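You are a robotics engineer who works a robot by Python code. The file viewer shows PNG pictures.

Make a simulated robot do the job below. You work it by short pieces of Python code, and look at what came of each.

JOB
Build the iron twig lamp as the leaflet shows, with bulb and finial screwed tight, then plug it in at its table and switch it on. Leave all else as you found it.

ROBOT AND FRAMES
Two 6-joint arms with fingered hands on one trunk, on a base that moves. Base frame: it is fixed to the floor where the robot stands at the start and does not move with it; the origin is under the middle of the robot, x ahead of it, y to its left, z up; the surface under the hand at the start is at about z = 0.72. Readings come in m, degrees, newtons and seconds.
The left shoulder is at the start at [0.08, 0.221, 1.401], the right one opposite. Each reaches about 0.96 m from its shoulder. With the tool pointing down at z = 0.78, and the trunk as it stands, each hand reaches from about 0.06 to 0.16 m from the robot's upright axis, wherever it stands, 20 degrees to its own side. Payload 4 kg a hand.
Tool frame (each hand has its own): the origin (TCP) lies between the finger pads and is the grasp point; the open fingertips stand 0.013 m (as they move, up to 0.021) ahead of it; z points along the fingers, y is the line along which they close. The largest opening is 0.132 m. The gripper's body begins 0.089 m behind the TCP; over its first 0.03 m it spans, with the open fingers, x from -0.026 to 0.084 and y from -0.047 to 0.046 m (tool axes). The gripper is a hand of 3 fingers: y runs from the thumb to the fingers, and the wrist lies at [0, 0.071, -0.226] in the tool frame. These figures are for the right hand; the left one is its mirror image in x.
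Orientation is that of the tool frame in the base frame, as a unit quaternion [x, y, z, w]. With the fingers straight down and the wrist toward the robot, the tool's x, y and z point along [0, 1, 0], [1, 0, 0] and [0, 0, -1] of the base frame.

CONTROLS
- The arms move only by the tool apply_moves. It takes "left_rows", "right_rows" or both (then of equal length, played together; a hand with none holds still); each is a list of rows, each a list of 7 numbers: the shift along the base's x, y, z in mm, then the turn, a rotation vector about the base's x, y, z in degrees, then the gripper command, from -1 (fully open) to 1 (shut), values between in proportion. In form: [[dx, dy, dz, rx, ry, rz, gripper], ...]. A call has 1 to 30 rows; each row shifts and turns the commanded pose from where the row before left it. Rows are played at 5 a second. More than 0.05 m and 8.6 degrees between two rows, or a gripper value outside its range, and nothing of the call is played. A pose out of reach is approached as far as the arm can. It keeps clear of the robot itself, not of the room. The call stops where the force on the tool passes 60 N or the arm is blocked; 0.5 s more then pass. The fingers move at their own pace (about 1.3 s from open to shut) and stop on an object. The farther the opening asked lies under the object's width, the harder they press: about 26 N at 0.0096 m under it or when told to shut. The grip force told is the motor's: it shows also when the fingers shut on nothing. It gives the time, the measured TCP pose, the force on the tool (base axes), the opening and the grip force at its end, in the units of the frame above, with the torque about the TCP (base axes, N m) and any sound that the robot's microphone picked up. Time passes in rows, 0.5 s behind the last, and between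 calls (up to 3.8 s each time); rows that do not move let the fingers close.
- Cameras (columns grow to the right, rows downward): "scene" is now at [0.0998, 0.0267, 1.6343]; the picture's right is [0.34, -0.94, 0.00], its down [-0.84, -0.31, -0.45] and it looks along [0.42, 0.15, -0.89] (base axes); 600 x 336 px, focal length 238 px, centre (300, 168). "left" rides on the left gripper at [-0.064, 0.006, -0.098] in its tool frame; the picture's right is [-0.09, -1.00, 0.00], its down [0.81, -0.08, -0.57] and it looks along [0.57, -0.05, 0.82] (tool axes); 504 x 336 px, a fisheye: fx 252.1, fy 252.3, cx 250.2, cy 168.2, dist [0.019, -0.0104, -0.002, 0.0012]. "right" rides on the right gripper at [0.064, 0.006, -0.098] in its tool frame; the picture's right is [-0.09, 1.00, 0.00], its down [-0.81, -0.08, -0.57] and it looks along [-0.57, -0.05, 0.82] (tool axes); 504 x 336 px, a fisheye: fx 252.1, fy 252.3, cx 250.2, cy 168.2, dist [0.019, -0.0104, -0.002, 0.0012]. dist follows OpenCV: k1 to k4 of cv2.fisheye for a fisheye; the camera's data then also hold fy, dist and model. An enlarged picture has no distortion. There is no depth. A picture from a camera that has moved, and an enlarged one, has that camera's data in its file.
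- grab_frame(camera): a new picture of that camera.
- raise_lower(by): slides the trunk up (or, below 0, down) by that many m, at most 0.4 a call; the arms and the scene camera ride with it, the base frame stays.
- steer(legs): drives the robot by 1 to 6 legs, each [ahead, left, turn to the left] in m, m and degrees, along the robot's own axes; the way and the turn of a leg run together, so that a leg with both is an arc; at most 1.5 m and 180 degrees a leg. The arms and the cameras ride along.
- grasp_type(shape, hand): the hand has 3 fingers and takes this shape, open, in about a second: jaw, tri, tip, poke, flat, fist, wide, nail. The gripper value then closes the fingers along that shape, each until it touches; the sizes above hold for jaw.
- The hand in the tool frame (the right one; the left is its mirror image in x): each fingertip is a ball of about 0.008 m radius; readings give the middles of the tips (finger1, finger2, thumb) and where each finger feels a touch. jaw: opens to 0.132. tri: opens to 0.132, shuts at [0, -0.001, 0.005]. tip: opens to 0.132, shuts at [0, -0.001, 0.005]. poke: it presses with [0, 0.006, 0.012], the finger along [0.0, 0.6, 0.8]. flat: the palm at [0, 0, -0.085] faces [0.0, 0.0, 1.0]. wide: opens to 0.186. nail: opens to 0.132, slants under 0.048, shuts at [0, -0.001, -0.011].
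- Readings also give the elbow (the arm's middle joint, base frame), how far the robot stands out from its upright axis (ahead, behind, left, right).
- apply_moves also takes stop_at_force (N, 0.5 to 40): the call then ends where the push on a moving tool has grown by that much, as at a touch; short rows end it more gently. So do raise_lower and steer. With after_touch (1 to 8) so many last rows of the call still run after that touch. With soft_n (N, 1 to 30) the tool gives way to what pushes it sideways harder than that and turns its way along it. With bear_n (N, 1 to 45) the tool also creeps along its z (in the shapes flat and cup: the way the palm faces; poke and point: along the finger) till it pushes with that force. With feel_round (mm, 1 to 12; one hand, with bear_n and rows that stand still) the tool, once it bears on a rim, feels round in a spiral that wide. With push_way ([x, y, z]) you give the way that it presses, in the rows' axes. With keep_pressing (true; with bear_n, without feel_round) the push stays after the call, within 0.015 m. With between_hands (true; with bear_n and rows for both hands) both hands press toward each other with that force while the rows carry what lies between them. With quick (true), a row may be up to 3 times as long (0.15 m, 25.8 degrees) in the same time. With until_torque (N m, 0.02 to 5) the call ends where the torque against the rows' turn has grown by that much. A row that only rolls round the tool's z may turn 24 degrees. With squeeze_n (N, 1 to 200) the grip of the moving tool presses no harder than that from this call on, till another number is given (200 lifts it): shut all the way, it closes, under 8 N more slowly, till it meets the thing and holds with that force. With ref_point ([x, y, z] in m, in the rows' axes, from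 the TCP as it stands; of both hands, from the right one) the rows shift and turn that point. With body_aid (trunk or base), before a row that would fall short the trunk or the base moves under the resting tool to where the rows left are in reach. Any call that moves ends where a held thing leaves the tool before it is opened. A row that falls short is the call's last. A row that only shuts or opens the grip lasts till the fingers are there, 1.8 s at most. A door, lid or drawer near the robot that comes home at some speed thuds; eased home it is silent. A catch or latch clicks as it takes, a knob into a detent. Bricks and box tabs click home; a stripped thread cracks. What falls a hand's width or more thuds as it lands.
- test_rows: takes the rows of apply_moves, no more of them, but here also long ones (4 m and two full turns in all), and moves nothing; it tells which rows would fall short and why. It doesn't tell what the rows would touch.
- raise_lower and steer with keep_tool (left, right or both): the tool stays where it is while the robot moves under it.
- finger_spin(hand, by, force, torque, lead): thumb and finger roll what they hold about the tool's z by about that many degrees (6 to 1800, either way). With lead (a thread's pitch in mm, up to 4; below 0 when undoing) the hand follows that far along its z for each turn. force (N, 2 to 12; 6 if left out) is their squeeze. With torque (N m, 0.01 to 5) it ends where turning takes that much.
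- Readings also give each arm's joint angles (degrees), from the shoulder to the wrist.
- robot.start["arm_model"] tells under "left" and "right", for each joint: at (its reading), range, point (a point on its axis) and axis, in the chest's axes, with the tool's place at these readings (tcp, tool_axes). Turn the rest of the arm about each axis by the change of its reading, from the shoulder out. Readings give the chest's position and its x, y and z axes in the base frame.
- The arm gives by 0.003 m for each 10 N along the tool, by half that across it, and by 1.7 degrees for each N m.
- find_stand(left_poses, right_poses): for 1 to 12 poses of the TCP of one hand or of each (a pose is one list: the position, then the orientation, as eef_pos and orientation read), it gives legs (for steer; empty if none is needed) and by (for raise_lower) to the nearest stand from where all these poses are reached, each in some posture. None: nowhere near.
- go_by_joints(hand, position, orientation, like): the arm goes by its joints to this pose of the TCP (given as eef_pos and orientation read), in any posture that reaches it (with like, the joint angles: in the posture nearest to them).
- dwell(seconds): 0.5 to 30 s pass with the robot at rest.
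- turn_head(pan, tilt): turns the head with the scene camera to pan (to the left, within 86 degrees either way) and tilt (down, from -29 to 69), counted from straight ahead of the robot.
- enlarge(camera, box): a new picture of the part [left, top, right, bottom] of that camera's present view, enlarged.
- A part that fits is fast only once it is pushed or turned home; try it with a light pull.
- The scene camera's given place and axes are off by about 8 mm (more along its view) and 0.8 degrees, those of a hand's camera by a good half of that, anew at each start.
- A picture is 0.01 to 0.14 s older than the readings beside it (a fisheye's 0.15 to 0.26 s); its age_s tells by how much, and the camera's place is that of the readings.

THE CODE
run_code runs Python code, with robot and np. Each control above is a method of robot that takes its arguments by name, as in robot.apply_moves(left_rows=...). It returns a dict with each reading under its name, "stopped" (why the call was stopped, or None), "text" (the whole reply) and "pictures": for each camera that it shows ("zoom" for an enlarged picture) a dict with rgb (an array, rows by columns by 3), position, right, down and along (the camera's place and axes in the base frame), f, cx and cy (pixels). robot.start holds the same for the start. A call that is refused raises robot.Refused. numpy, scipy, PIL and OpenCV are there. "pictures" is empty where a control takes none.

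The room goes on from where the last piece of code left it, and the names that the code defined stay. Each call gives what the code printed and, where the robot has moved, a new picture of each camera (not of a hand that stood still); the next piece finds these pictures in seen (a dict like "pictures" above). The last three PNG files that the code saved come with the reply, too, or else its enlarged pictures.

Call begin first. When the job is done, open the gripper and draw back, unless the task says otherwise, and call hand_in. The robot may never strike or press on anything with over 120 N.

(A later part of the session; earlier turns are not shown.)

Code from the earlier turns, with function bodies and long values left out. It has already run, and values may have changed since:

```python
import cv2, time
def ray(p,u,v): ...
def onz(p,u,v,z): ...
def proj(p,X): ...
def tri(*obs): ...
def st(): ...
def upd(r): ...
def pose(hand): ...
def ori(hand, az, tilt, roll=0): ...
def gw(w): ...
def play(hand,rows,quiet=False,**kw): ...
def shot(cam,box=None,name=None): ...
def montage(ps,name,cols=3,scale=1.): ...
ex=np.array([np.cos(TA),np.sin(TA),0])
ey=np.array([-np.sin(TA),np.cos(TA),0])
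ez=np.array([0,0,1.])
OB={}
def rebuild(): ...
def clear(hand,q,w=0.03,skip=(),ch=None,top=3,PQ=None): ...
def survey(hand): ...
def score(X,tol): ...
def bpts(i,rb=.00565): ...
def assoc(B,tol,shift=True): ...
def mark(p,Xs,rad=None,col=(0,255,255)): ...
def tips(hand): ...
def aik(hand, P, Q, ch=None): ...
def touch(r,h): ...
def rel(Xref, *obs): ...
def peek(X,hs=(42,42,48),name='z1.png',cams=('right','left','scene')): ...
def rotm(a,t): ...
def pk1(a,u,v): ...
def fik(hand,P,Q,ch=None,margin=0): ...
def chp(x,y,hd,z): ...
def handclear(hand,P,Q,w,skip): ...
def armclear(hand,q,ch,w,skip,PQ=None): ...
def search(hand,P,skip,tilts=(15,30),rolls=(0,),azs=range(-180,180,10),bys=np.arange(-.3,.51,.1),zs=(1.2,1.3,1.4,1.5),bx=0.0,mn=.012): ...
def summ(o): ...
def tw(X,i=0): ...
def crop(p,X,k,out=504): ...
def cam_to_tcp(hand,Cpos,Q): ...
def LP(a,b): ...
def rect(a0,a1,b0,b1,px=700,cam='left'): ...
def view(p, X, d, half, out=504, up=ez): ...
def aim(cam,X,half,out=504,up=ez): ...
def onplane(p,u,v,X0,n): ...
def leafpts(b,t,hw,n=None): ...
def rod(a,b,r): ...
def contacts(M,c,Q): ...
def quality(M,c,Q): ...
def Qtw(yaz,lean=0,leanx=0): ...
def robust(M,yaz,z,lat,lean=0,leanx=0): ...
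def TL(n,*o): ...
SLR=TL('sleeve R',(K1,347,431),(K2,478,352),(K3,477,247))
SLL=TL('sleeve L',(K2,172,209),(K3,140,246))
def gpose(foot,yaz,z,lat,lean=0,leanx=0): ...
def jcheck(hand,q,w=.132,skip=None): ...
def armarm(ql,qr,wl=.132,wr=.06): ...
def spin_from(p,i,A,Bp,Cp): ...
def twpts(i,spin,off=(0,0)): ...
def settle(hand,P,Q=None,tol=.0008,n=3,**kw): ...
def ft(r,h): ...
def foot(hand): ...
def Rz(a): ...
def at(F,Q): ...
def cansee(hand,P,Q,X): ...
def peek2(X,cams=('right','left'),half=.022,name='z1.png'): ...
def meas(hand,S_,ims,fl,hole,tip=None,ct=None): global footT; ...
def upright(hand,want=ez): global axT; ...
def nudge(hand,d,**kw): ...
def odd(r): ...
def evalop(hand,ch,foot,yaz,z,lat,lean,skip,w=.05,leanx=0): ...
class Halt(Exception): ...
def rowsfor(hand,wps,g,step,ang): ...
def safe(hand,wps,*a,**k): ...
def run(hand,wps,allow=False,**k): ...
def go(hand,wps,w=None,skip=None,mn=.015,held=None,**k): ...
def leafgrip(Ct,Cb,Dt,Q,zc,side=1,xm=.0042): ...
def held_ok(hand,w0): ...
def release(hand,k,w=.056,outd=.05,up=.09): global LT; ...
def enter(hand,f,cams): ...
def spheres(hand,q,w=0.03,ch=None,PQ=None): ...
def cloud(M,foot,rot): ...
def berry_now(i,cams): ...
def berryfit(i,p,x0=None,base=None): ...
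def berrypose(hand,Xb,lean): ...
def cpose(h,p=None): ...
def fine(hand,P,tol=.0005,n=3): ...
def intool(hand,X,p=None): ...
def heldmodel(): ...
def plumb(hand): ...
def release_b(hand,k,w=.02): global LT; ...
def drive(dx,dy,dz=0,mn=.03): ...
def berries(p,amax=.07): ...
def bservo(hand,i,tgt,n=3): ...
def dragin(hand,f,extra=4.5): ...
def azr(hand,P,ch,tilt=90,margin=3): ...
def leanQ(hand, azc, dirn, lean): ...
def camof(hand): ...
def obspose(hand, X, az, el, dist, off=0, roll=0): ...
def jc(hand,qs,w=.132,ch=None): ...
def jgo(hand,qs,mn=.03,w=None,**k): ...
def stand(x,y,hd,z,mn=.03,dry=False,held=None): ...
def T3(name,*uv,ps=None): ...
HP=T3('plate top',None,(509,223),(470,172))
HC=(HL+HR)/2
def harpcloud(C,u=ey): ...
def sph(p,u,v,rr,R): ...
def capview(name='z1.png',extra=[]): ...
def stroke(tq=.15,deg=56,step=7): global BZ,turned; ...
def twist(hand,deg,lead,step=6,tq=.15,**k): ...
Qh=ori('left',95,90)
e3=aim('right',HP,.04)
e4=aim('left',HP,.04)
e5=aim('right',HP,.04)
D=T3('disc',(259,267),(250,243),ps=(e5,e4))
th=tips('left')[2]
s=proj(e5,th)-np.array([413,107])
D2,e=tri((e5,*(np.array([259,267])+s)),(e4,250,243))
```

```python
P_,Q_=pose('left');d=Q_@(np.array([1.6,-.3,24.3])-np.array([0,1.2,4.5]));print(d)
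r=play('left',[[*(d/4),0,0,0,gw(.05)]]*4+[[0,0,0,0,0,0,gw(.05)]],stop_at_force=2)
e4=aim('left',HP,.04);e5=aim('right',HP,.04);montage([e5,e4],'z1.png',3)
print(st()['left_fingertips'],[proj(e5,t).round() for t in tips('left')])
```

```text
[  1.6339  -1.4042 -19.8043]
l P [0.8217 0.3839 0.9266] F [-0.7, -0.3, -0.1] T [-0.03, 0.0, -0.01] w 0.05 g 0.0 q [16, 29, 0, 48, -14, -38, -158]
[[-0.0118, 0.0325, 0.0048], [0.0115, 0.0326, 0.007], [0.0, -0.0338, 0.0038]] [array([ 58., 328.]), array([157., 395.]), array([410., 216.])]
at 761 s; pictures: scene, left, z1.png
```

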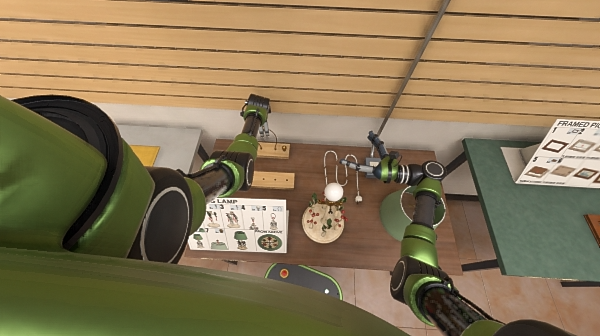

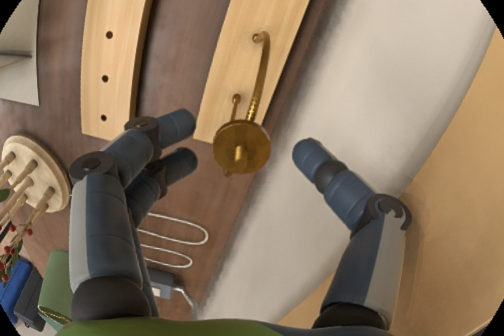

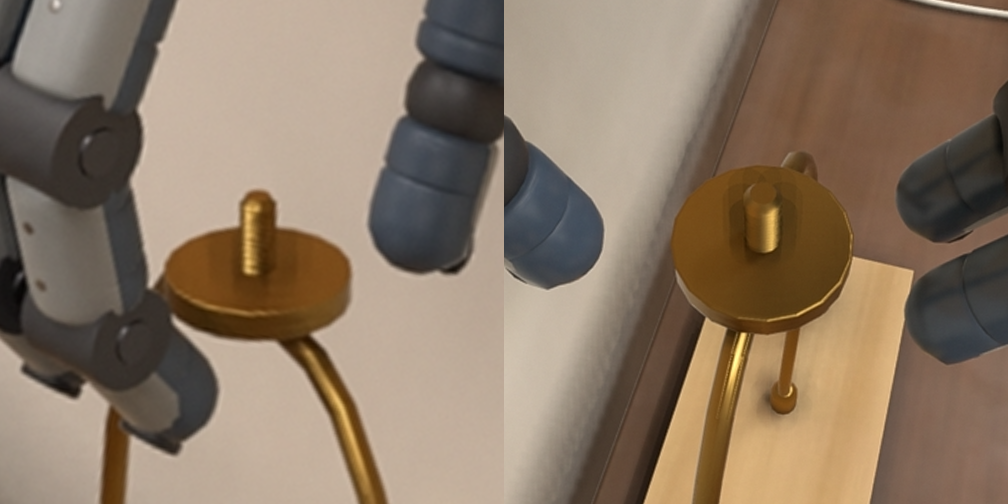

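```python
s=(proj(e5,tips('left')[2])-np.array([416,225])+proj(e5,tips('left')[1])-np.array([165,392]))/2
D2,e=tri((e5,*(np.array([259,267])+s)),(e4,259,241));c=intool('left',D2,e4);print(D2,e,c)
o,d=ray(e4,259,241);print(intool('left',o+d*.0147*e4['f']/90.5,e4))
if np.abs(c-np.array([0,1.2,2.0])).max()<2.2:
    r=play('left',[[0,0,0,0,0,0,gw(.036)]]*2+[[0,0,0,0,0,0,1]]*4,squeeze_n=8);odd(r)
    print(r['left_fingertips'],r.get('left_touch'))
e4=aim('left',HP,.04);e5=aim('right',HP,.04);montage([e5,e4],'z1.png',3)
```

```text
[0.8192 0.3823 0.9277] [0.0005 0.0005] [-0.9  1.7  1.5]
[-0.   1.3  2.3]
l P [0.8214 0.3842 0.927 ] F [0.2, -0.2, 0.4] T [0.02, -0.02, -0.03] w 0.0217 g 8.1 q [16, 29, 0, 48, -14, -38, -158]
[[-0.0118, 0.0214, 0.0058], [0.0123, 0.0186, 0.0052], [0.0003, -0.0191, 0.0034]] [[-0.009, 0.0146, 0.0038], [0.0082, 0.0129, 0.0043], [-0.0003, -0.0131, 0.0039]]
at 764 s; pictures: scene, left, z1.png
```

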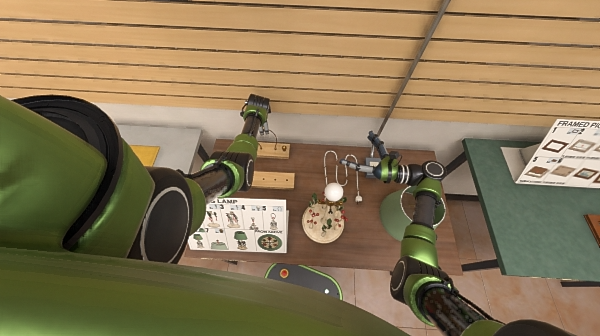

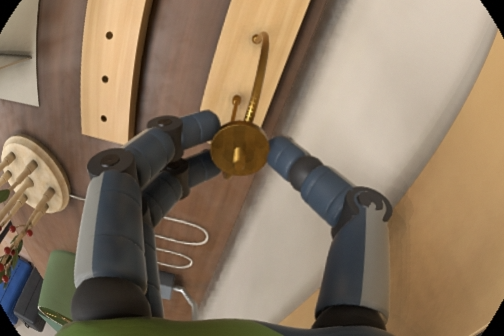

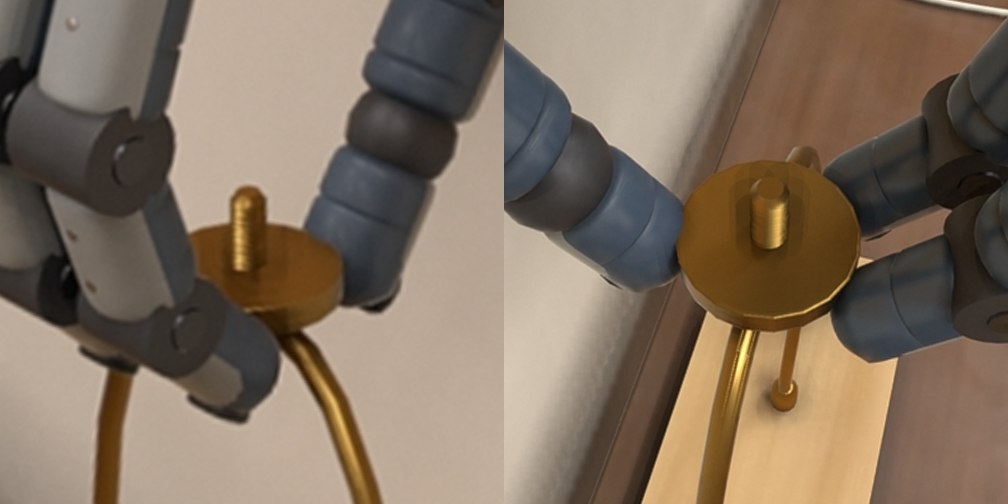

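```python
r=play('left',[[0,0,0,0,0,0,1]]*3,squeeze_n=16);print(r['left_fingertips'],r.get('left_touch'))
Ph0,Qh0=pose('left');g0=aim('left',HC,.07);g1=aim('right',HC+ez*.07,.12)
r=play('left',[[0,0,2,0,0,0,1]]*12+[[0,0,6,0,0,0,1]]*4,stop_at_force=6);odd(r);print(r['left_fingertips'],r.get('left_touch'))
dz=pose('left')[0]-Ph0
g2=aim('left',HC+dz,.07);g3=aim('right',HC+ez*.07+dz,.12);montage([g0,g1,g2,g3],'z1.png',2)
```

```text
l P [0.8214 0.3842 0.9266] F [-0.6, 0.2, 0.7] T [0.02, -0.03, 0.0] w 0.0216 g 15.8 q [16, 29, 0, 48, -14, -38, -158]
[[-0.0114, 0.0197, 0.0048], [0.0123, 0.0186, 0.0052], [0.0009, -0.0177, 0.0033]] [[-0.0092, 0.0164, 0.0031], [0.0073, 0.0137, 0.0036], [0.0006, -0.0115, 0.003]]
l P [0.8211 0.3838 0.9766] F [-0.4, 0.9, -0.8] T [0.02, -0.02, -0.02] w 0.0034 g 16.5 q [16, 26, 0, 61, -12, -48, -162]
[[-0.012, 0.0048, 0.0014], [0.0117, 0.0031, 0.0031], [0.0001, -0.0027, -0.0002]] [[-0.0078, 0.0185, -0.0158], [0.0074, 0.017, -0.0161], [-0.0007, -0.0103, -0.0209]]
at 769 s; pictures: scene, left, z1.png
```

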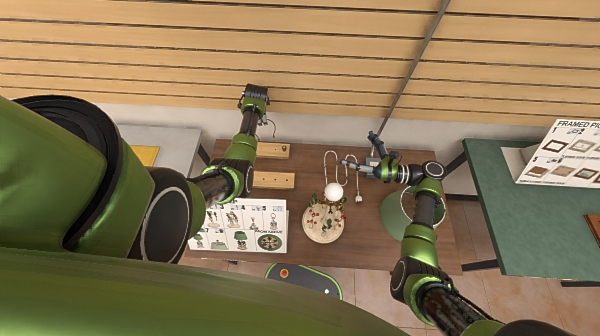

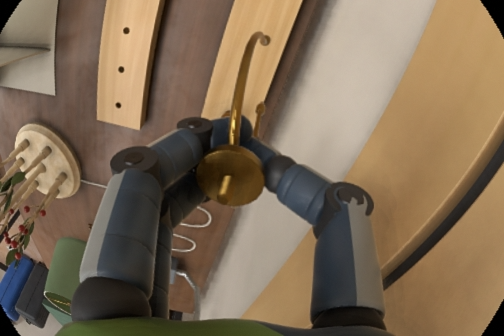

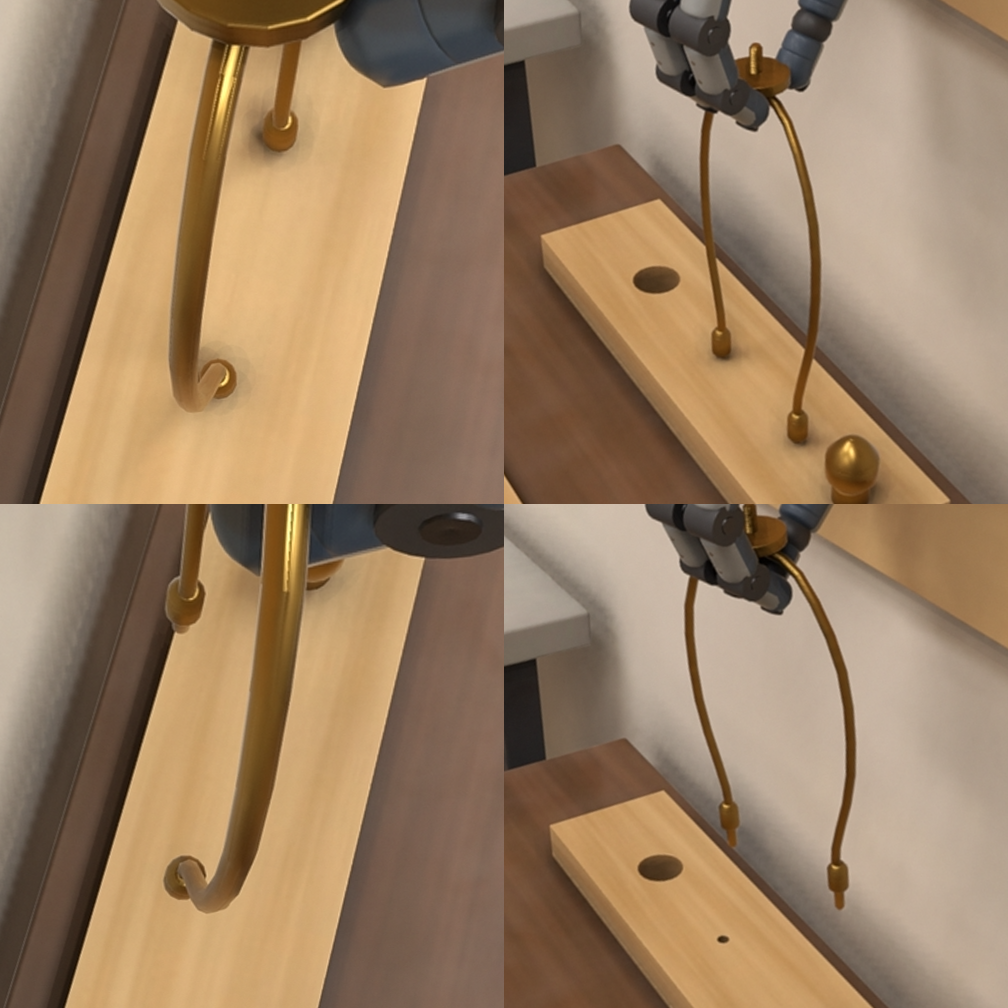

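```python
r=play('left',[[0,0,10,0,0,0,1]]*4);print(r['left_fingertips'],r.get('left_touch'))
P_,Q_=pose('left');Xf=P_-ez*.16
h1=aim('left',Xf,.05);h2=aim('right',Xf,.05);h3=aim('left',P_+ez*.015,.035);h4=aim('right',P_,.05);montage([h1,h2,h3,h4],'z1.png',2)
```

```text
l P [0.8207 0.3833 1.0146] F [0.8, 0.0, -0.6] T [-0.01, 0.02, -0.01] w 0.0034 g 16.2 q [16, 25, 0, 69, -11, -55, -163]
[[-0.0123, 0.0038, 0.0016], [0.0117, 0.0031, 0.0031], [0.0001, -0.0027, -0.0002]] [[-0.0083, 0.0178, -0.0175], [0.0083, 0.0164, -0.0165], [-0.0012, -0.01, -0.0196]]
at 770 s; pictures: scene, left, z1.png
```

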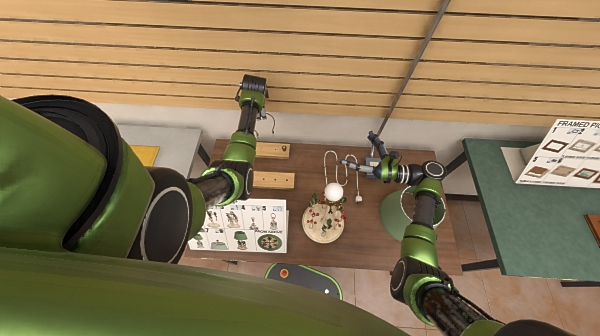

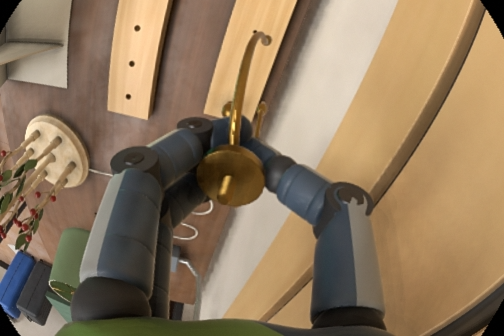

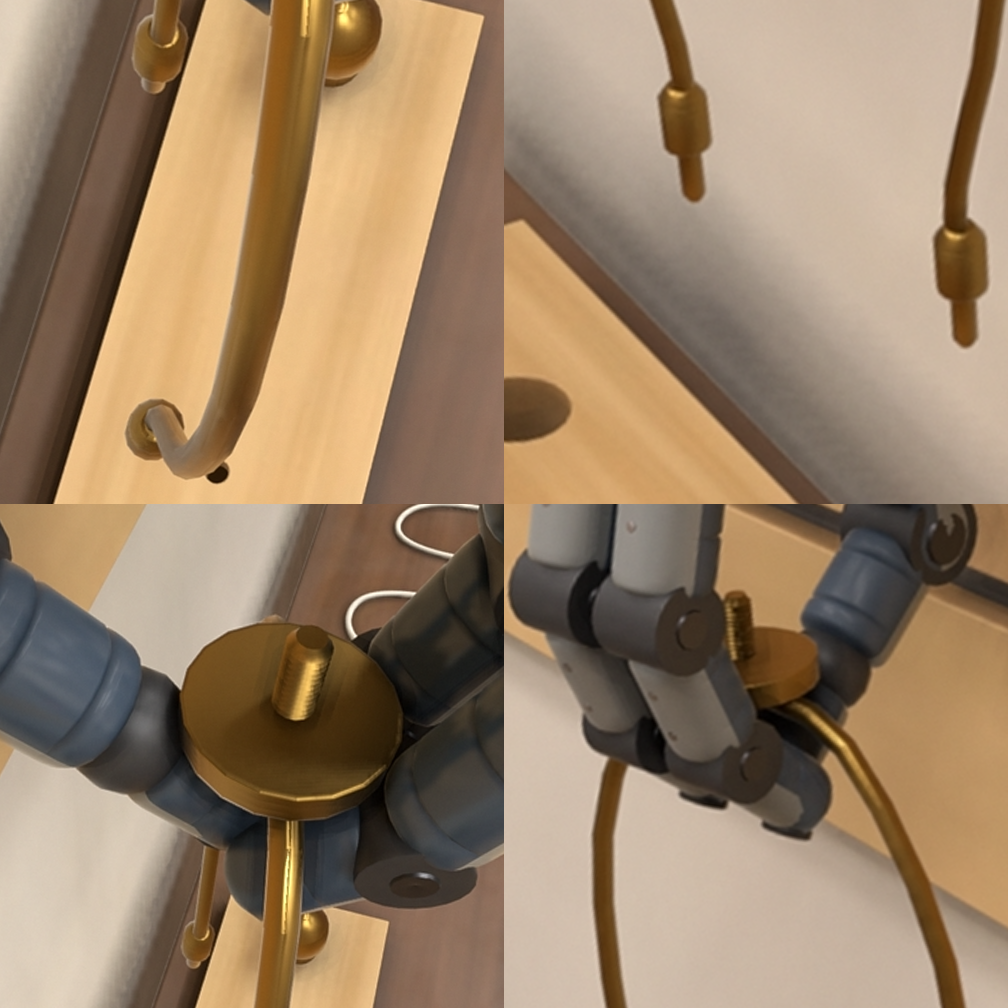

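```python
cL=T3('collar L',(155,421),(179,89),ps=(h1,h2));cR=T3('collar R',(160,35),(457,228),ps=(h1,h2));tR=T3('tip R',(152,88),(461,343),ps=(h1,h2));dc=T3('disc',(291,205),(237,148),ps=(h3,h4))
P_,Q_=pose('left')
for n,X in (('cL',cL),('cR',cR),('tR',tR),('dc',dc)): print(n,intool('left',X,h1))
mid=(cL+cR)/2;up=(dc-mid)/np.linalg.norm(dc-mid);u=(cL-cR)/np.linalg.norm(cL-cR)
print('span',np.linalg.norm(cL-cR),'height',np.linalg.norm(dc-mid),'up',up,'u',u,'up.u',up@u,'pin',tR-cR)
```

```text
collar L [0.8326 0.4212 0.8704] [1. 1.]
collar R [0.843  0.3469 0.8702] [0.7 0.7]
tip R [0.8463 0.3477 0.8414] [0.9 0.9]
disc [0.8156 0.3811 1.0379] [0.3 0.3]
cL [-37.4 -15.2 146.5]
cR [ 37.5 -19.  146.4]
tR [ 37.  -22.4 175.2]
dc [  0.5   5.3 -21.2]
span 0.07499852856734202 height 0.16908657535613877 up [-0.1313 -0.0173  0.9912] u [-0.1376  0.9905  0.0017] up.u 0.0025886215520167606 pin [ 0.0034  0.0008 -0.0288]
at 770 s; pictures: none, as the robot has not moved
```

```python
up=up-u*(up@u);up/=np.linalg.norm(up);HF=Q_.T@np.c_[np.cross(u,up),u,up];HO=Q_.T@(mid-P_);print(HO,HF)
def hat(C,R=None):
    R=np.c_[ex,ey,ez] if R is None else R;Q=R@HF.T;return (np.array(C,float)-Q@HO,Q)
hc=harpcloud(np.zeros(3),np.array([0,1.,0]));hc=np.vstack([hc,[[0,s*.0375,z] for s in(1,-1) for z in(-.018,-.023,-.027)]])
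HH=np.c_[HO+hc@HF.T,np.where(hc[:,2]<.001,.004,.002)];HH[-6:,3]=.002
OB.pop('harp',None);rebuild()
SM=(SLR+SLL)/2;Pi,Qi=hat(SM+ez*.034);print(Pi,Qi)
for hd in (0,-25):
  for bx in (-.1,-.16,-.22):
    for by in (.2,.27,.34):
        ch=chp(bx,by,hd,1.58)
        sl=[[np.round(q).astype(int).tolist() for q in fik('left',Pi+d,Qi,ch,3) if q[5]<0] for d in (np.zeros(3),ex*.07)]
        if not all(sl): continue
        so=[az for az in(-20,-10,0,10,20,30,40,50,60) if [q for q in fik('right',*obspose('right',SM,az,22,.21,12,0),ch,5) if q[5]<0 and q[3]>25 and not(q[0]>0 and q[1]<-24) and abs(q[4])<140 and q[5]<-20]]
        print(hd,bx,by,sl,so)
```

```text
[ 0.001  -0.0173  0.1443] [[-0.0484 -0.9988  0.0067]
 [-0.9898  0.0489  0.1336]
 [-0.1337 -0.0002 -0.991 ]]
[0.4226 0.1381 1.1858] [[-0.1749 -0.9756 -0.1327]
 [-0.9846  0.1743  0.0168]
 [ 0.0067  0.1336 -0.991 ]]
0 -0.1 0.2 [[[-34, 24, 0, 101, -12, -95, -160]], [[-30, 33, 0, 86, -10, -88, -162]]] [-20, -10, 10, 20, 30, 40]
0 -0.1 0.27 [[[-40, 30, 0, 91, -15, -92, -154]], [[-36, 39, 0, 75, -13, -85, -156]]] [-20, 0, 20, 30]
0 -0.1 0.34 [[[-45, 37, 0, 79, -17, -88, -148]], [[-41, 47, 0, 61, -16, -79, -150]]] [10, 20]
0 -0.16 0.2 [[[-30, 31, 0, 89, -10, -89, -162]], [[-28, 41, 0, 71, -9, -81, -163]]] [-20, 10, 20, 30, 40, 50]
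0 -0.16 0.27 [[[-36, 37, 0, 79, -13, -86, -156]], [[-33, 48, 0, 59, -12, -77, -157]]] [0, 10, 20, 30, 40]
0 -0.16 0.34 [[[-41, 44, 0, 66, -16, -82, -150]], [[-38, 58, 0, 39, -15, -68, -150]]] [-10, 0, 10, 20, 30]
0 -0.22 0.2 [[[-27, 39, 0, 75, -9, -83, -164]], [[-25, 52, 0, 51, -8, -72, -164]]] [-20, 10, 20, 30, 40, 50]
0 -0.22 0.27 [[[-33, 45, 0, 64, -12, -79, -158]], [[-30, 62, 0, 30, -12, -62, -157]]] [0, 10, 20, 30, 40]
-25 -0.1 0.2 [[[-9, 11, 0, 120, -12, -101, -161]], [[-5, 19, 0, 108, -10, -97, -164]]] [-20, 10, 20, 30, 40, 50]
-25 -0.1 0.27 [[[-17, 17, 0, 112, -16, -100, -155]], [[-12, 24, 0, 100, -14, -95, -158]]] [0, 10, 20, 30, 40]
-25 -0.1 0.34 [[[-23, 23, 0, 102, -19, -98, -149]], [[-18, 31, 0, 90, -17, -92, -152]]] [-10, 0, 10, 20, 30]
-25 -0.16 0.2 [[[-5, 18, 0, 111, -10, -98, -164]], [[-2, 26, 0, 97, -8, -92, -166]]] [10, 20, 30, 40]
-25 -0.16 0.27 [[[-12, 23, 0, 103, -14, -96, -158]], [[-8, 31, 0, 89, -12, -90, -160]]] [0, 10, 20, 30, 40]
-25 -0.16 0.34 [[[-18, 29, 0, 93, -17, -94, -152]], [[-14, 37, 0, 78, -15, -86, -154]]] [-10, 0, 10, 20, 30]
-25 -0.22 0.2 [[[-1, 25, 0, 100, -8, -93, -166]], [[1, 34, 0, 84, -7, -86, -167]]] [0, 10, 20, 30]
-25 -0.22 0.27 [[[-8, 29, 0, 92, -12, -91, -160]], [[-5, 39, 0, 75, -10, -83, -161]]] [0, 10, 20, 30]
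-25 -0.22 0.34 [[[-14, 35, 0, 81, -15, -88, -154]], [[-11, 46, 0, 63, -13, -79, -155]]] [-10, 0, 10, 20]
at 770 s; pictures: none, as the robot has not moved
```

```python
go('right',[(np.array([.47,-.06,1.17]),ori('right',8,5))],w=.132,mn=.04)
go('left',[(np.array([.80,.37,1.09]),Q_),(np.array([.73,.22,1.195]),Qi)],w=.02,mn=.02,held=HH,step=.02,ang=3)
print(st()['left_fingertips'],st().get('left_touch'))
stand(-.13,.25,-25,1.58,held=('left',HH))
Po,Qo=obspose('right',SM,15,22,.21,12,0)
safe('right',[(Po+np.array([-.02,-.06,.05]),Qo),(Po,Qo)],.132)
```

```text
clear (0.066, 'lbulb', 'fing', 0, 1, 11) arm-arm 0.264 end q [18, -10, 0, 104, 86, -92, 7] held 
r P [ 0.4693 -0.0588  1.1709] F [-0.5, -0.3, 0.6] T [0.01, -0.01, -0.01] w 0.1316 g 0.1 q [19, -10, 0, 104, 86, -92, 7]
  err mm [-0.7  1.2  0.9] deg [ 0.11 -0.03  0.03]
clear (0.055, 'wall', 'fing', 0, 1, 6) arm-arm 0.26 end q [-1, 30, 0, 92, -8, -91, -167] held (0.083, 'fin', 0, 1)
l P [0.7313 0.22   1.1969] F [0.2, -0.9, -0.4] T [0.0, 0.0, 0.01] w 0.0 g 16.0 q [-1, 30, 0, 94, -8, -92, -167]
  err mm [1.3 0.  1.9] deg [-0.05  0.03  0.02]
[[-0.0125, 0.004, 0.0027], [0.0117, 0.0031, 0.0031], [-0.0002, -0.0024, 0.001]] [[-0.0083, 0.0165, -0.0159], [0.0067, 0.0161, -0.0156], [0.001, -0.0102, -0.0219]]
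stand clear (0.107, 'lbulb', 'tip', 'right', 0)
held (0.086, 'lbulb', 22)
[-0.1303, 0.2538, -24.6] [-0.1247, 0.2474, 1.579]
l P [0.5542 0.1795 1.1956] F [0.7, -1.0, -0.5] T [0.02, 0.06, -0.02] w 0.0 g 16.2 q [0, 30, 0, 94, -8, -92, -167]
r P [ 0.2954 -0.1004  1.1693] F [0.9, 0.7, -1.1] T [0.0, 0.02, 0.0] w 0.1316 g 0.0 q [19, -10, 0, 104, 86, -92, 7]
clear (0.066, 'stem', 'tip', 1, 5, 6) arm-arm 0.188 end q [-20, -8, 0, 72, 105, -63, -30] held
at 778 s; pictures: scene, right, left
```

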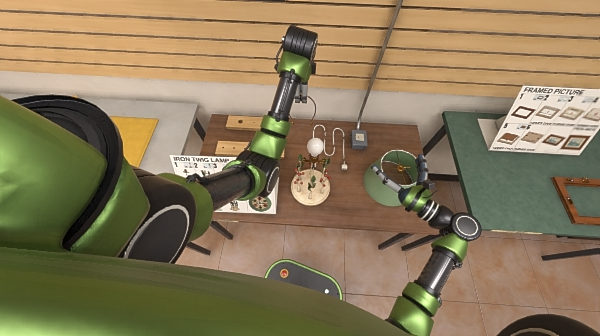

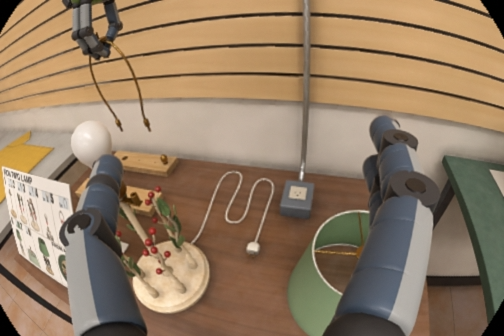

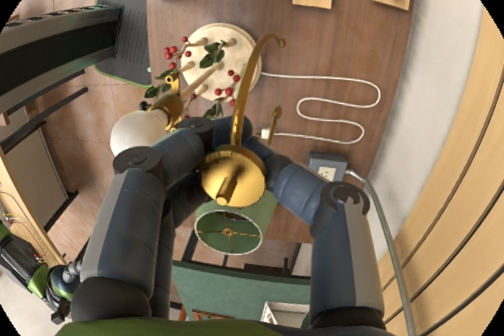

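```python
P_,Q_=pose('left');Xf=P_+Q_@HO+ex*.012
h1=aim('left',Xf,.06);h2=aim('right',Xf,.06);h3=aim('left',P_+ez*.015,.035);h4=aim('right',P_,.05)
r=upd(robot.dwell(seconds=5));print(r['left_fingertips'],r.get('left_touch'),r['left_grasp_force'])
h5=aim('left',Xf,.06);h6=aim('right',Xf,.06)
montage([h1,h2,h5,h3,h4,h6],'z1.png',3)
```

```text
[[-0.0125, 0.004, 0.0027], [0.0117, 0.0031, 0.0031], [-0.0002, -0.0024, 0.001]] [[-0.0081, 0.0171, -0.0156], [0.0074, 0.0162, -0.0162], [-0.0003, -0.0106, -0.0223]] 16.4
at 783 s; pictures: scene, z1.png
```

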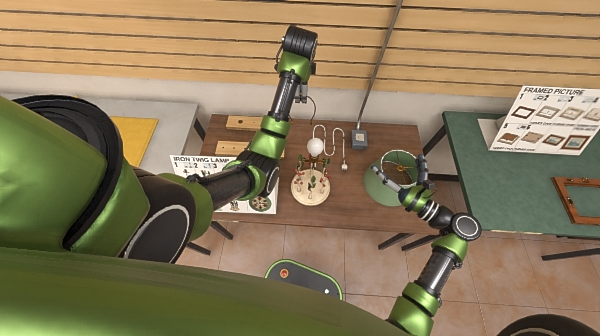

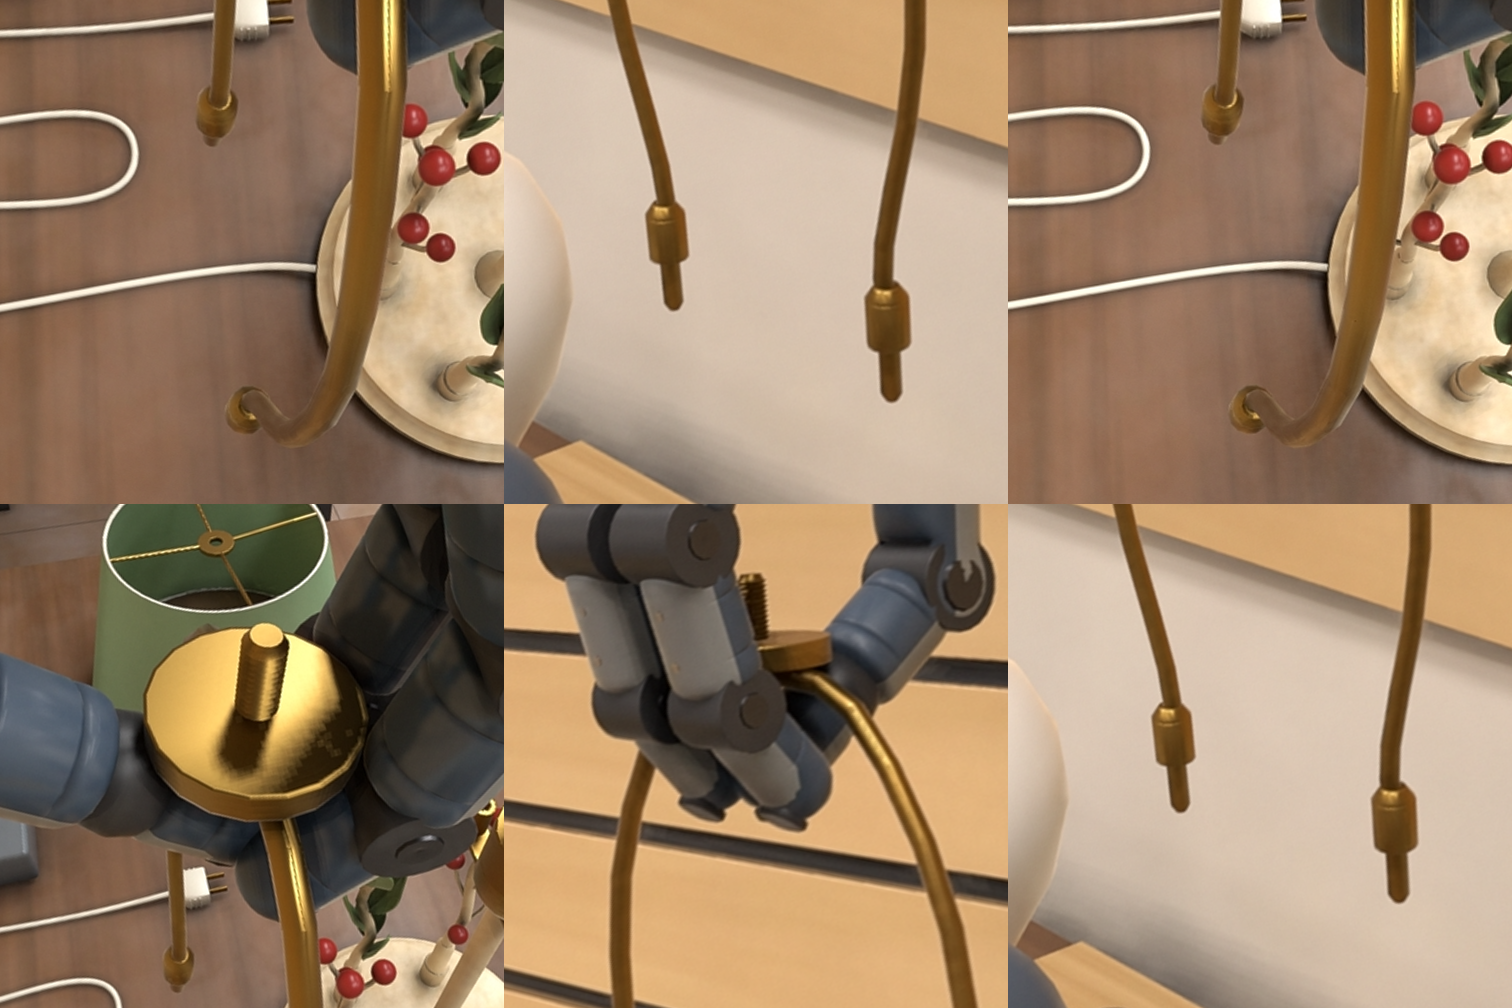

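```python
def footpic(): return shot('left',[235,80,319,136])
def tm(a,b,box):
    A=cv2.cvtColor(np.asarray(a['rgb']).astype(np.uint8),cv2.COLOR_RGB2LAB)[...,2].astype(np.float32);B=cv2.cvtColor(np.asarray(b['rgb']).astype(np.uint8),cv2.COLOR_RGB2LAB)[...,2].astype(np.float32)
    t=A[box[1]:box[3],box[0]:box[2]];m=cv2.matchTemplate(B,t,cv2.TM_CCOEFF_NORMED);_,mx,_,l=cv2.minMaxLoc(m);return l[0]-box[0],l[1]-box[1],round(mx,2)
fs=[footpic()]
for i in range(2):
    upd(robot.dwell(seconds=8));fs.append(footpic())
print(fs[0]['rgb'].shape,fs[0]['f'],[tm(fs[0],f,(215,120,300,230)) for f in fs[1:]],st()['left_fingertips'])
montage(fs,'z1.png',3)
```

```text
(504, 504, 3) 1424.3 [(1, -1, 0.73), (0, -1, 0.73)] [[-0.0125, 0.004, 0.0027], [0.0119, 0.0024, 0.0032], [-0.0002, -0.0024, 0.001]]
at 799 s; pictures: scene, z1.png
```

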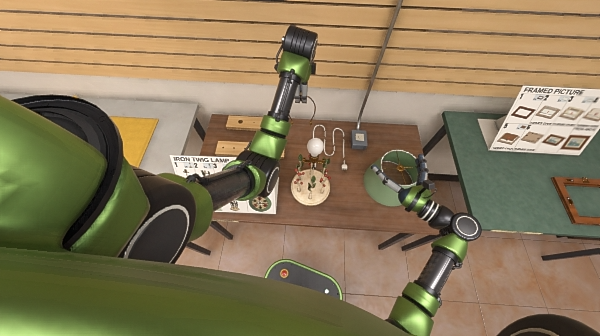

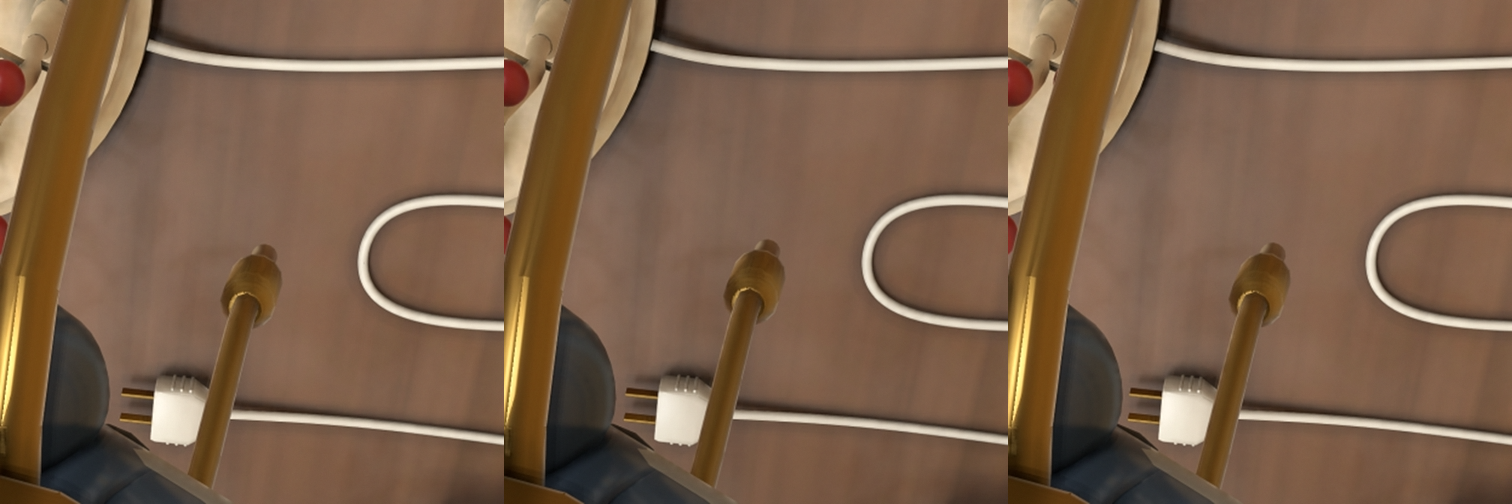

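```python
def setharp(cL,cR,dc,p):
    global HF,HO,HH
    P_,Q_=p['tool']['left'];mid=(cL+cR)/2;up=(dc-mid)/np.linalg.norm(dc-mid);u=(cL-cR)/np.linalg.norm(cL-cR)
    print('span',np.linalg.norm(cL-cR),'height',np.linalg.norm(dc-mid),'up',up,'u',u,'az',np.degrees(np.arctan2(u[1],u[0])),'up.u',up@u)
    up=up-u*(up@u);up/=np.linalg.norm(up);HF=Q_.T@np.c_[np.cross(u,up),u,up];HO=Q_.T@(mid-P_);HH[:,:3]=HO+hc@HF.T;print('HO',HO)
cL=T3('collar L',(241,407),(166,203),ps=(h5,h6));cR=T3('collar R',(216,95),(386,285),ps=(h5,h6));tR=T3('tip R',(209,138),(391,394),ps=(h5,h6));dc=T3('disc',(259,203),(250,133),ps=(h3,h4))
setharp(cL,cR,dc,h5);print(tR-cR)
Pi,Qi=hat(SM+ez*.040+ex*.07)
go('left',[(Pi,Qi)],w=.02,mn=.015,held=HH,step=.012,ang=1.5)
go('right',[(Po+np.array([-.02,-.06,.05]),Qo),(Po,Qo)],w=.132,mn=.03)
X=SM+ez*.02+ex*.035
h1=aim('left',X,.075,750);h2=aim('right',X,.075,750);montage([h1,h2],'z1.png',2)
```

```text
collar L [0.5733 0.2122 1.0512] [0.4 0.4]
collar R [0.564  0.1364 1.0527] [0.4 0.4]
tip R [0.5668 0.1362 1.0243] [0.4 0.4]
disc [0.5527 0.1785 1.2194] [0.2 0.2]
span 0.07631378047021632 height 0.1682250887051192 up [-0.0947  0.0252  0.9952] u [ 0.1209  0.9924 -0.0208] az 83.05602787754897 up.u -0.007196053798913052
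HO [ 0.0018 -0.0347  0.1407]
[ 0.0028 -0.0002 -0.0284]
clear (0.069, 'lbulb', 'tip', 0, 6, 6) arm-arm 0.215 end q [-8, 29, 0, 95, -10, -99, -161] held (0.054, 'lbulb', 0, 6)
l P [0.4884 0.1293 1.1913] F [-0.2, 0.6, -1.5] T [-0.03, 0.01, 0.03] w 0.0 g 16.0 q [-8, 28, 0, 96, -11, -99, -161]
  err mm [ 0.1  0.8 -0.2] deg [-0.14 -0.3   0.14]
clear (0.066, 'stem', 'tip', 1, 5, 6) arm-arm 0.169 end q [-20, -8, 0, 72, 105, -63, -30] held 
r P [0.325  0.1174 1.023 ] F [-0.2, -0.8, -0.8] T [0.01, 0.02, 0.0] w 0.1316 g 0.1 q [-20, -8, 0, 73, 105, -64, -31]
  err mm [-1.2 -0.2  0.1] deg [ 0.14 -0.21 -0.14]
at 804 s; pictures: scene, right, left, z1.png
```

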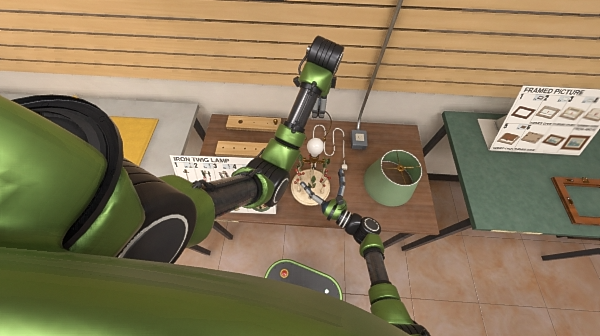

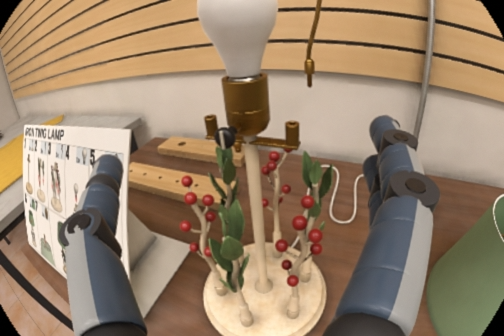

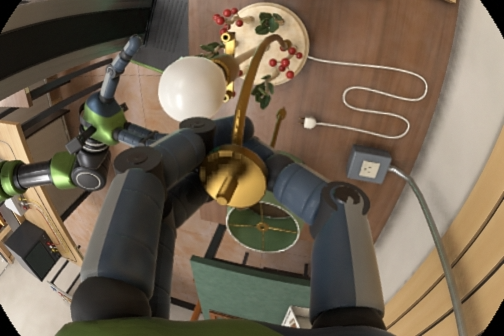

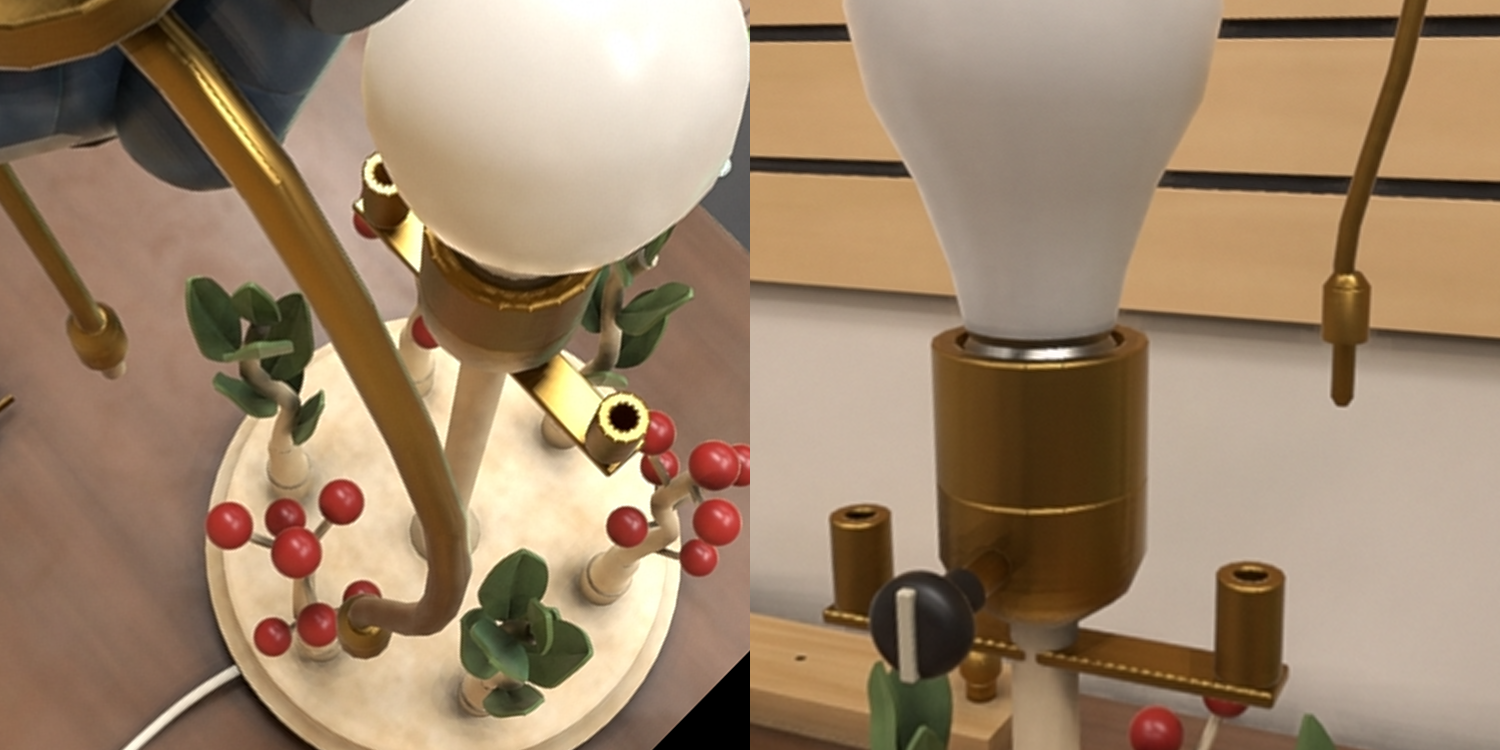

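```python
sL=T3('sL',(624,417),(110,514),ps=(h1,h2));sR=T3('sR',(383,176),(500,574),ps=(h1,h2));cR=T3('cR',(90,318),(598,277),ps=(h1,h2));tR=T3('tR',(116,372),(593,403),ps=(h1,h2))
print('sleeves',np.linalg.norm(sL-sR),np.degrees(np.arctan2(*(sL-sR)[1::-1])),(sL+sR)/2-SM,'pin',tR-cR)
cL=onz(h1,360,614,cR[2]);print('cL',cL,np.linalg.norm(cL-cR),np.degrees(np.arctan2(*(cL-cR)[1::-1])))
P_,Q_=h1['tool']['left'];print('model',P_+Q_@(HO+HF@[0,.038,0]),P_+Q_@(HO+HF@[0,-.038,0]))
Pi,Qi=hat((sL+sR)/2+ez*.038)
go('left',[(Pi,Qi)],w=.02,mn=.012,held=HH,step=.008,ang=1.5,stop_at_force=2)
X=SM+ez*.012
h1=aim('left',X,.055,750);h2=aim('right',X,.055,750);montage([h1,h2],'z1.png',2)
```

```text
sL [0.4218 0.1744 1.0055] [0.5 0.5]
sR [0.4128 0.0994 1.0053] [1.3 1.3]
cR [0.4858 0.0891 1.0436] [1.6 1.6]
tR [0.487  0.0896 1.0151] [1. 1.]
sleeves 0.07556365960558624 83.17454615010894 [-0.0029  0.0004 -0.0012] pin [ 0.0012  0.0004 -0.0284]
cL [0.4943 0.1629 1.0436] 0.07425640540909897 83.38175607350406
model [0.4961 0.1639 1.0455] [0.4866 0.0885 1.0457]
clear (0.043, 'lbulb', 'tip', 0, 6, 6) arm-arm 0.161 end q [-12, 20, 0, 108, -12, -104, -159] held (0.008, 'stem', 0, 6)
l P [0.4163 0.1384 1.1904] F [0.4, 0.7, 0.1] T [0.01, 0.01, -0.01] w 0.0 g 15.8 q [-12, 20, 0, 109, -13, -105, -159]
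  err mm [0.3 0.7 2.1] deg [ 0.2   0.16 -0.14]
at 807 s; pictures: scene, left, z1.png
```

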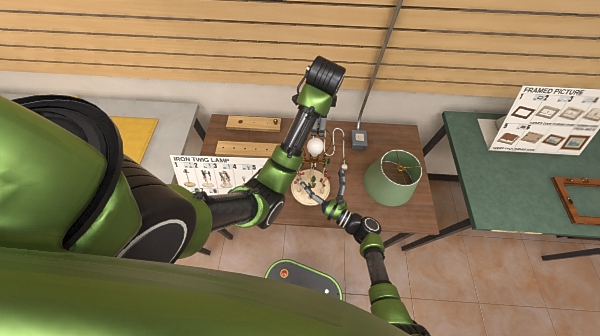

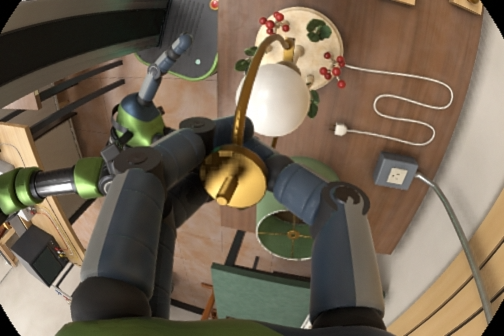

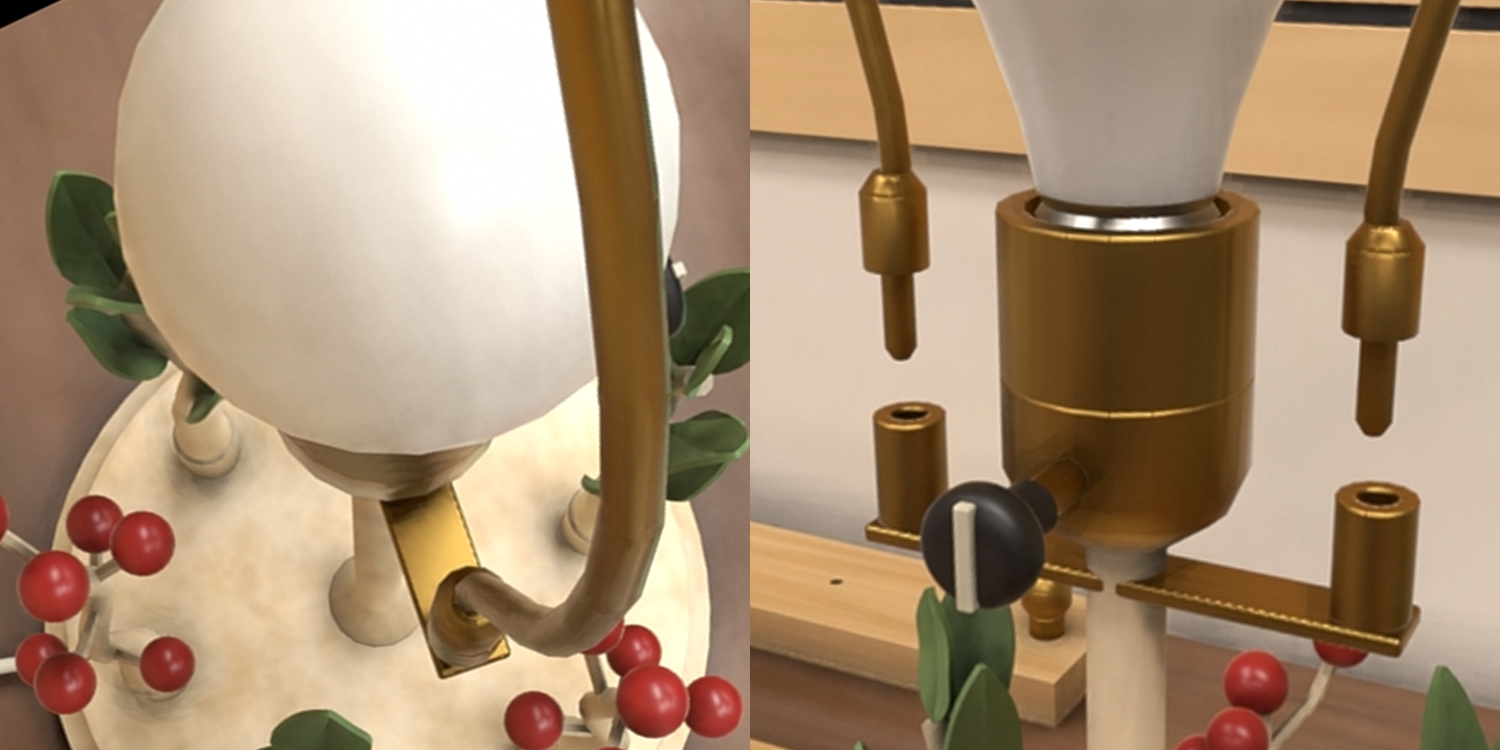

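```python
d=np.array(h2['right'])*.8
nudge('left',[d[0],d[1],-5.5],stop_at_force=2)
def pins(cam): return [aim(cam,s+ez*.006,.016) for s in (sL,sR)]
A=pins('right');L1=aim('left',sL,.016)
P2,Q2=obspose('right',SM,42,20,.21,12,0)
go('right',[(P2,Q2)],w=.132,mn=.03)
B=pins('right');montage(A+[L1]+B,'z1.png',3)
```

```text
l P [0.4164 0.1384 1.1844] F [0.1, 0.3, -1.1] T [0.01, -0.02, -0.03] w 0.0 g 15.3 q [-13, 20, 0, 108, -12, -104, -159]
clear (0.061, 'stem', 'tip', 0, 4, 7) arm-arm 0.16 end q [-4, 15, 0, 41, 85, -102, -35] held 
r P [0.345  0.0757 1.0186] F [0.0, -0.1, -0.1] T [0.02, 0.0, 0.03] w 0.1316 g 0.0 q [-4, 14, 0, 43, 85, -102, -35]
  err mm [ 0.3 -1.  -1. ] deg [-0.1  -0.25 -0.16]
at 809 s; pictures: scene, right, left, z1.png
```

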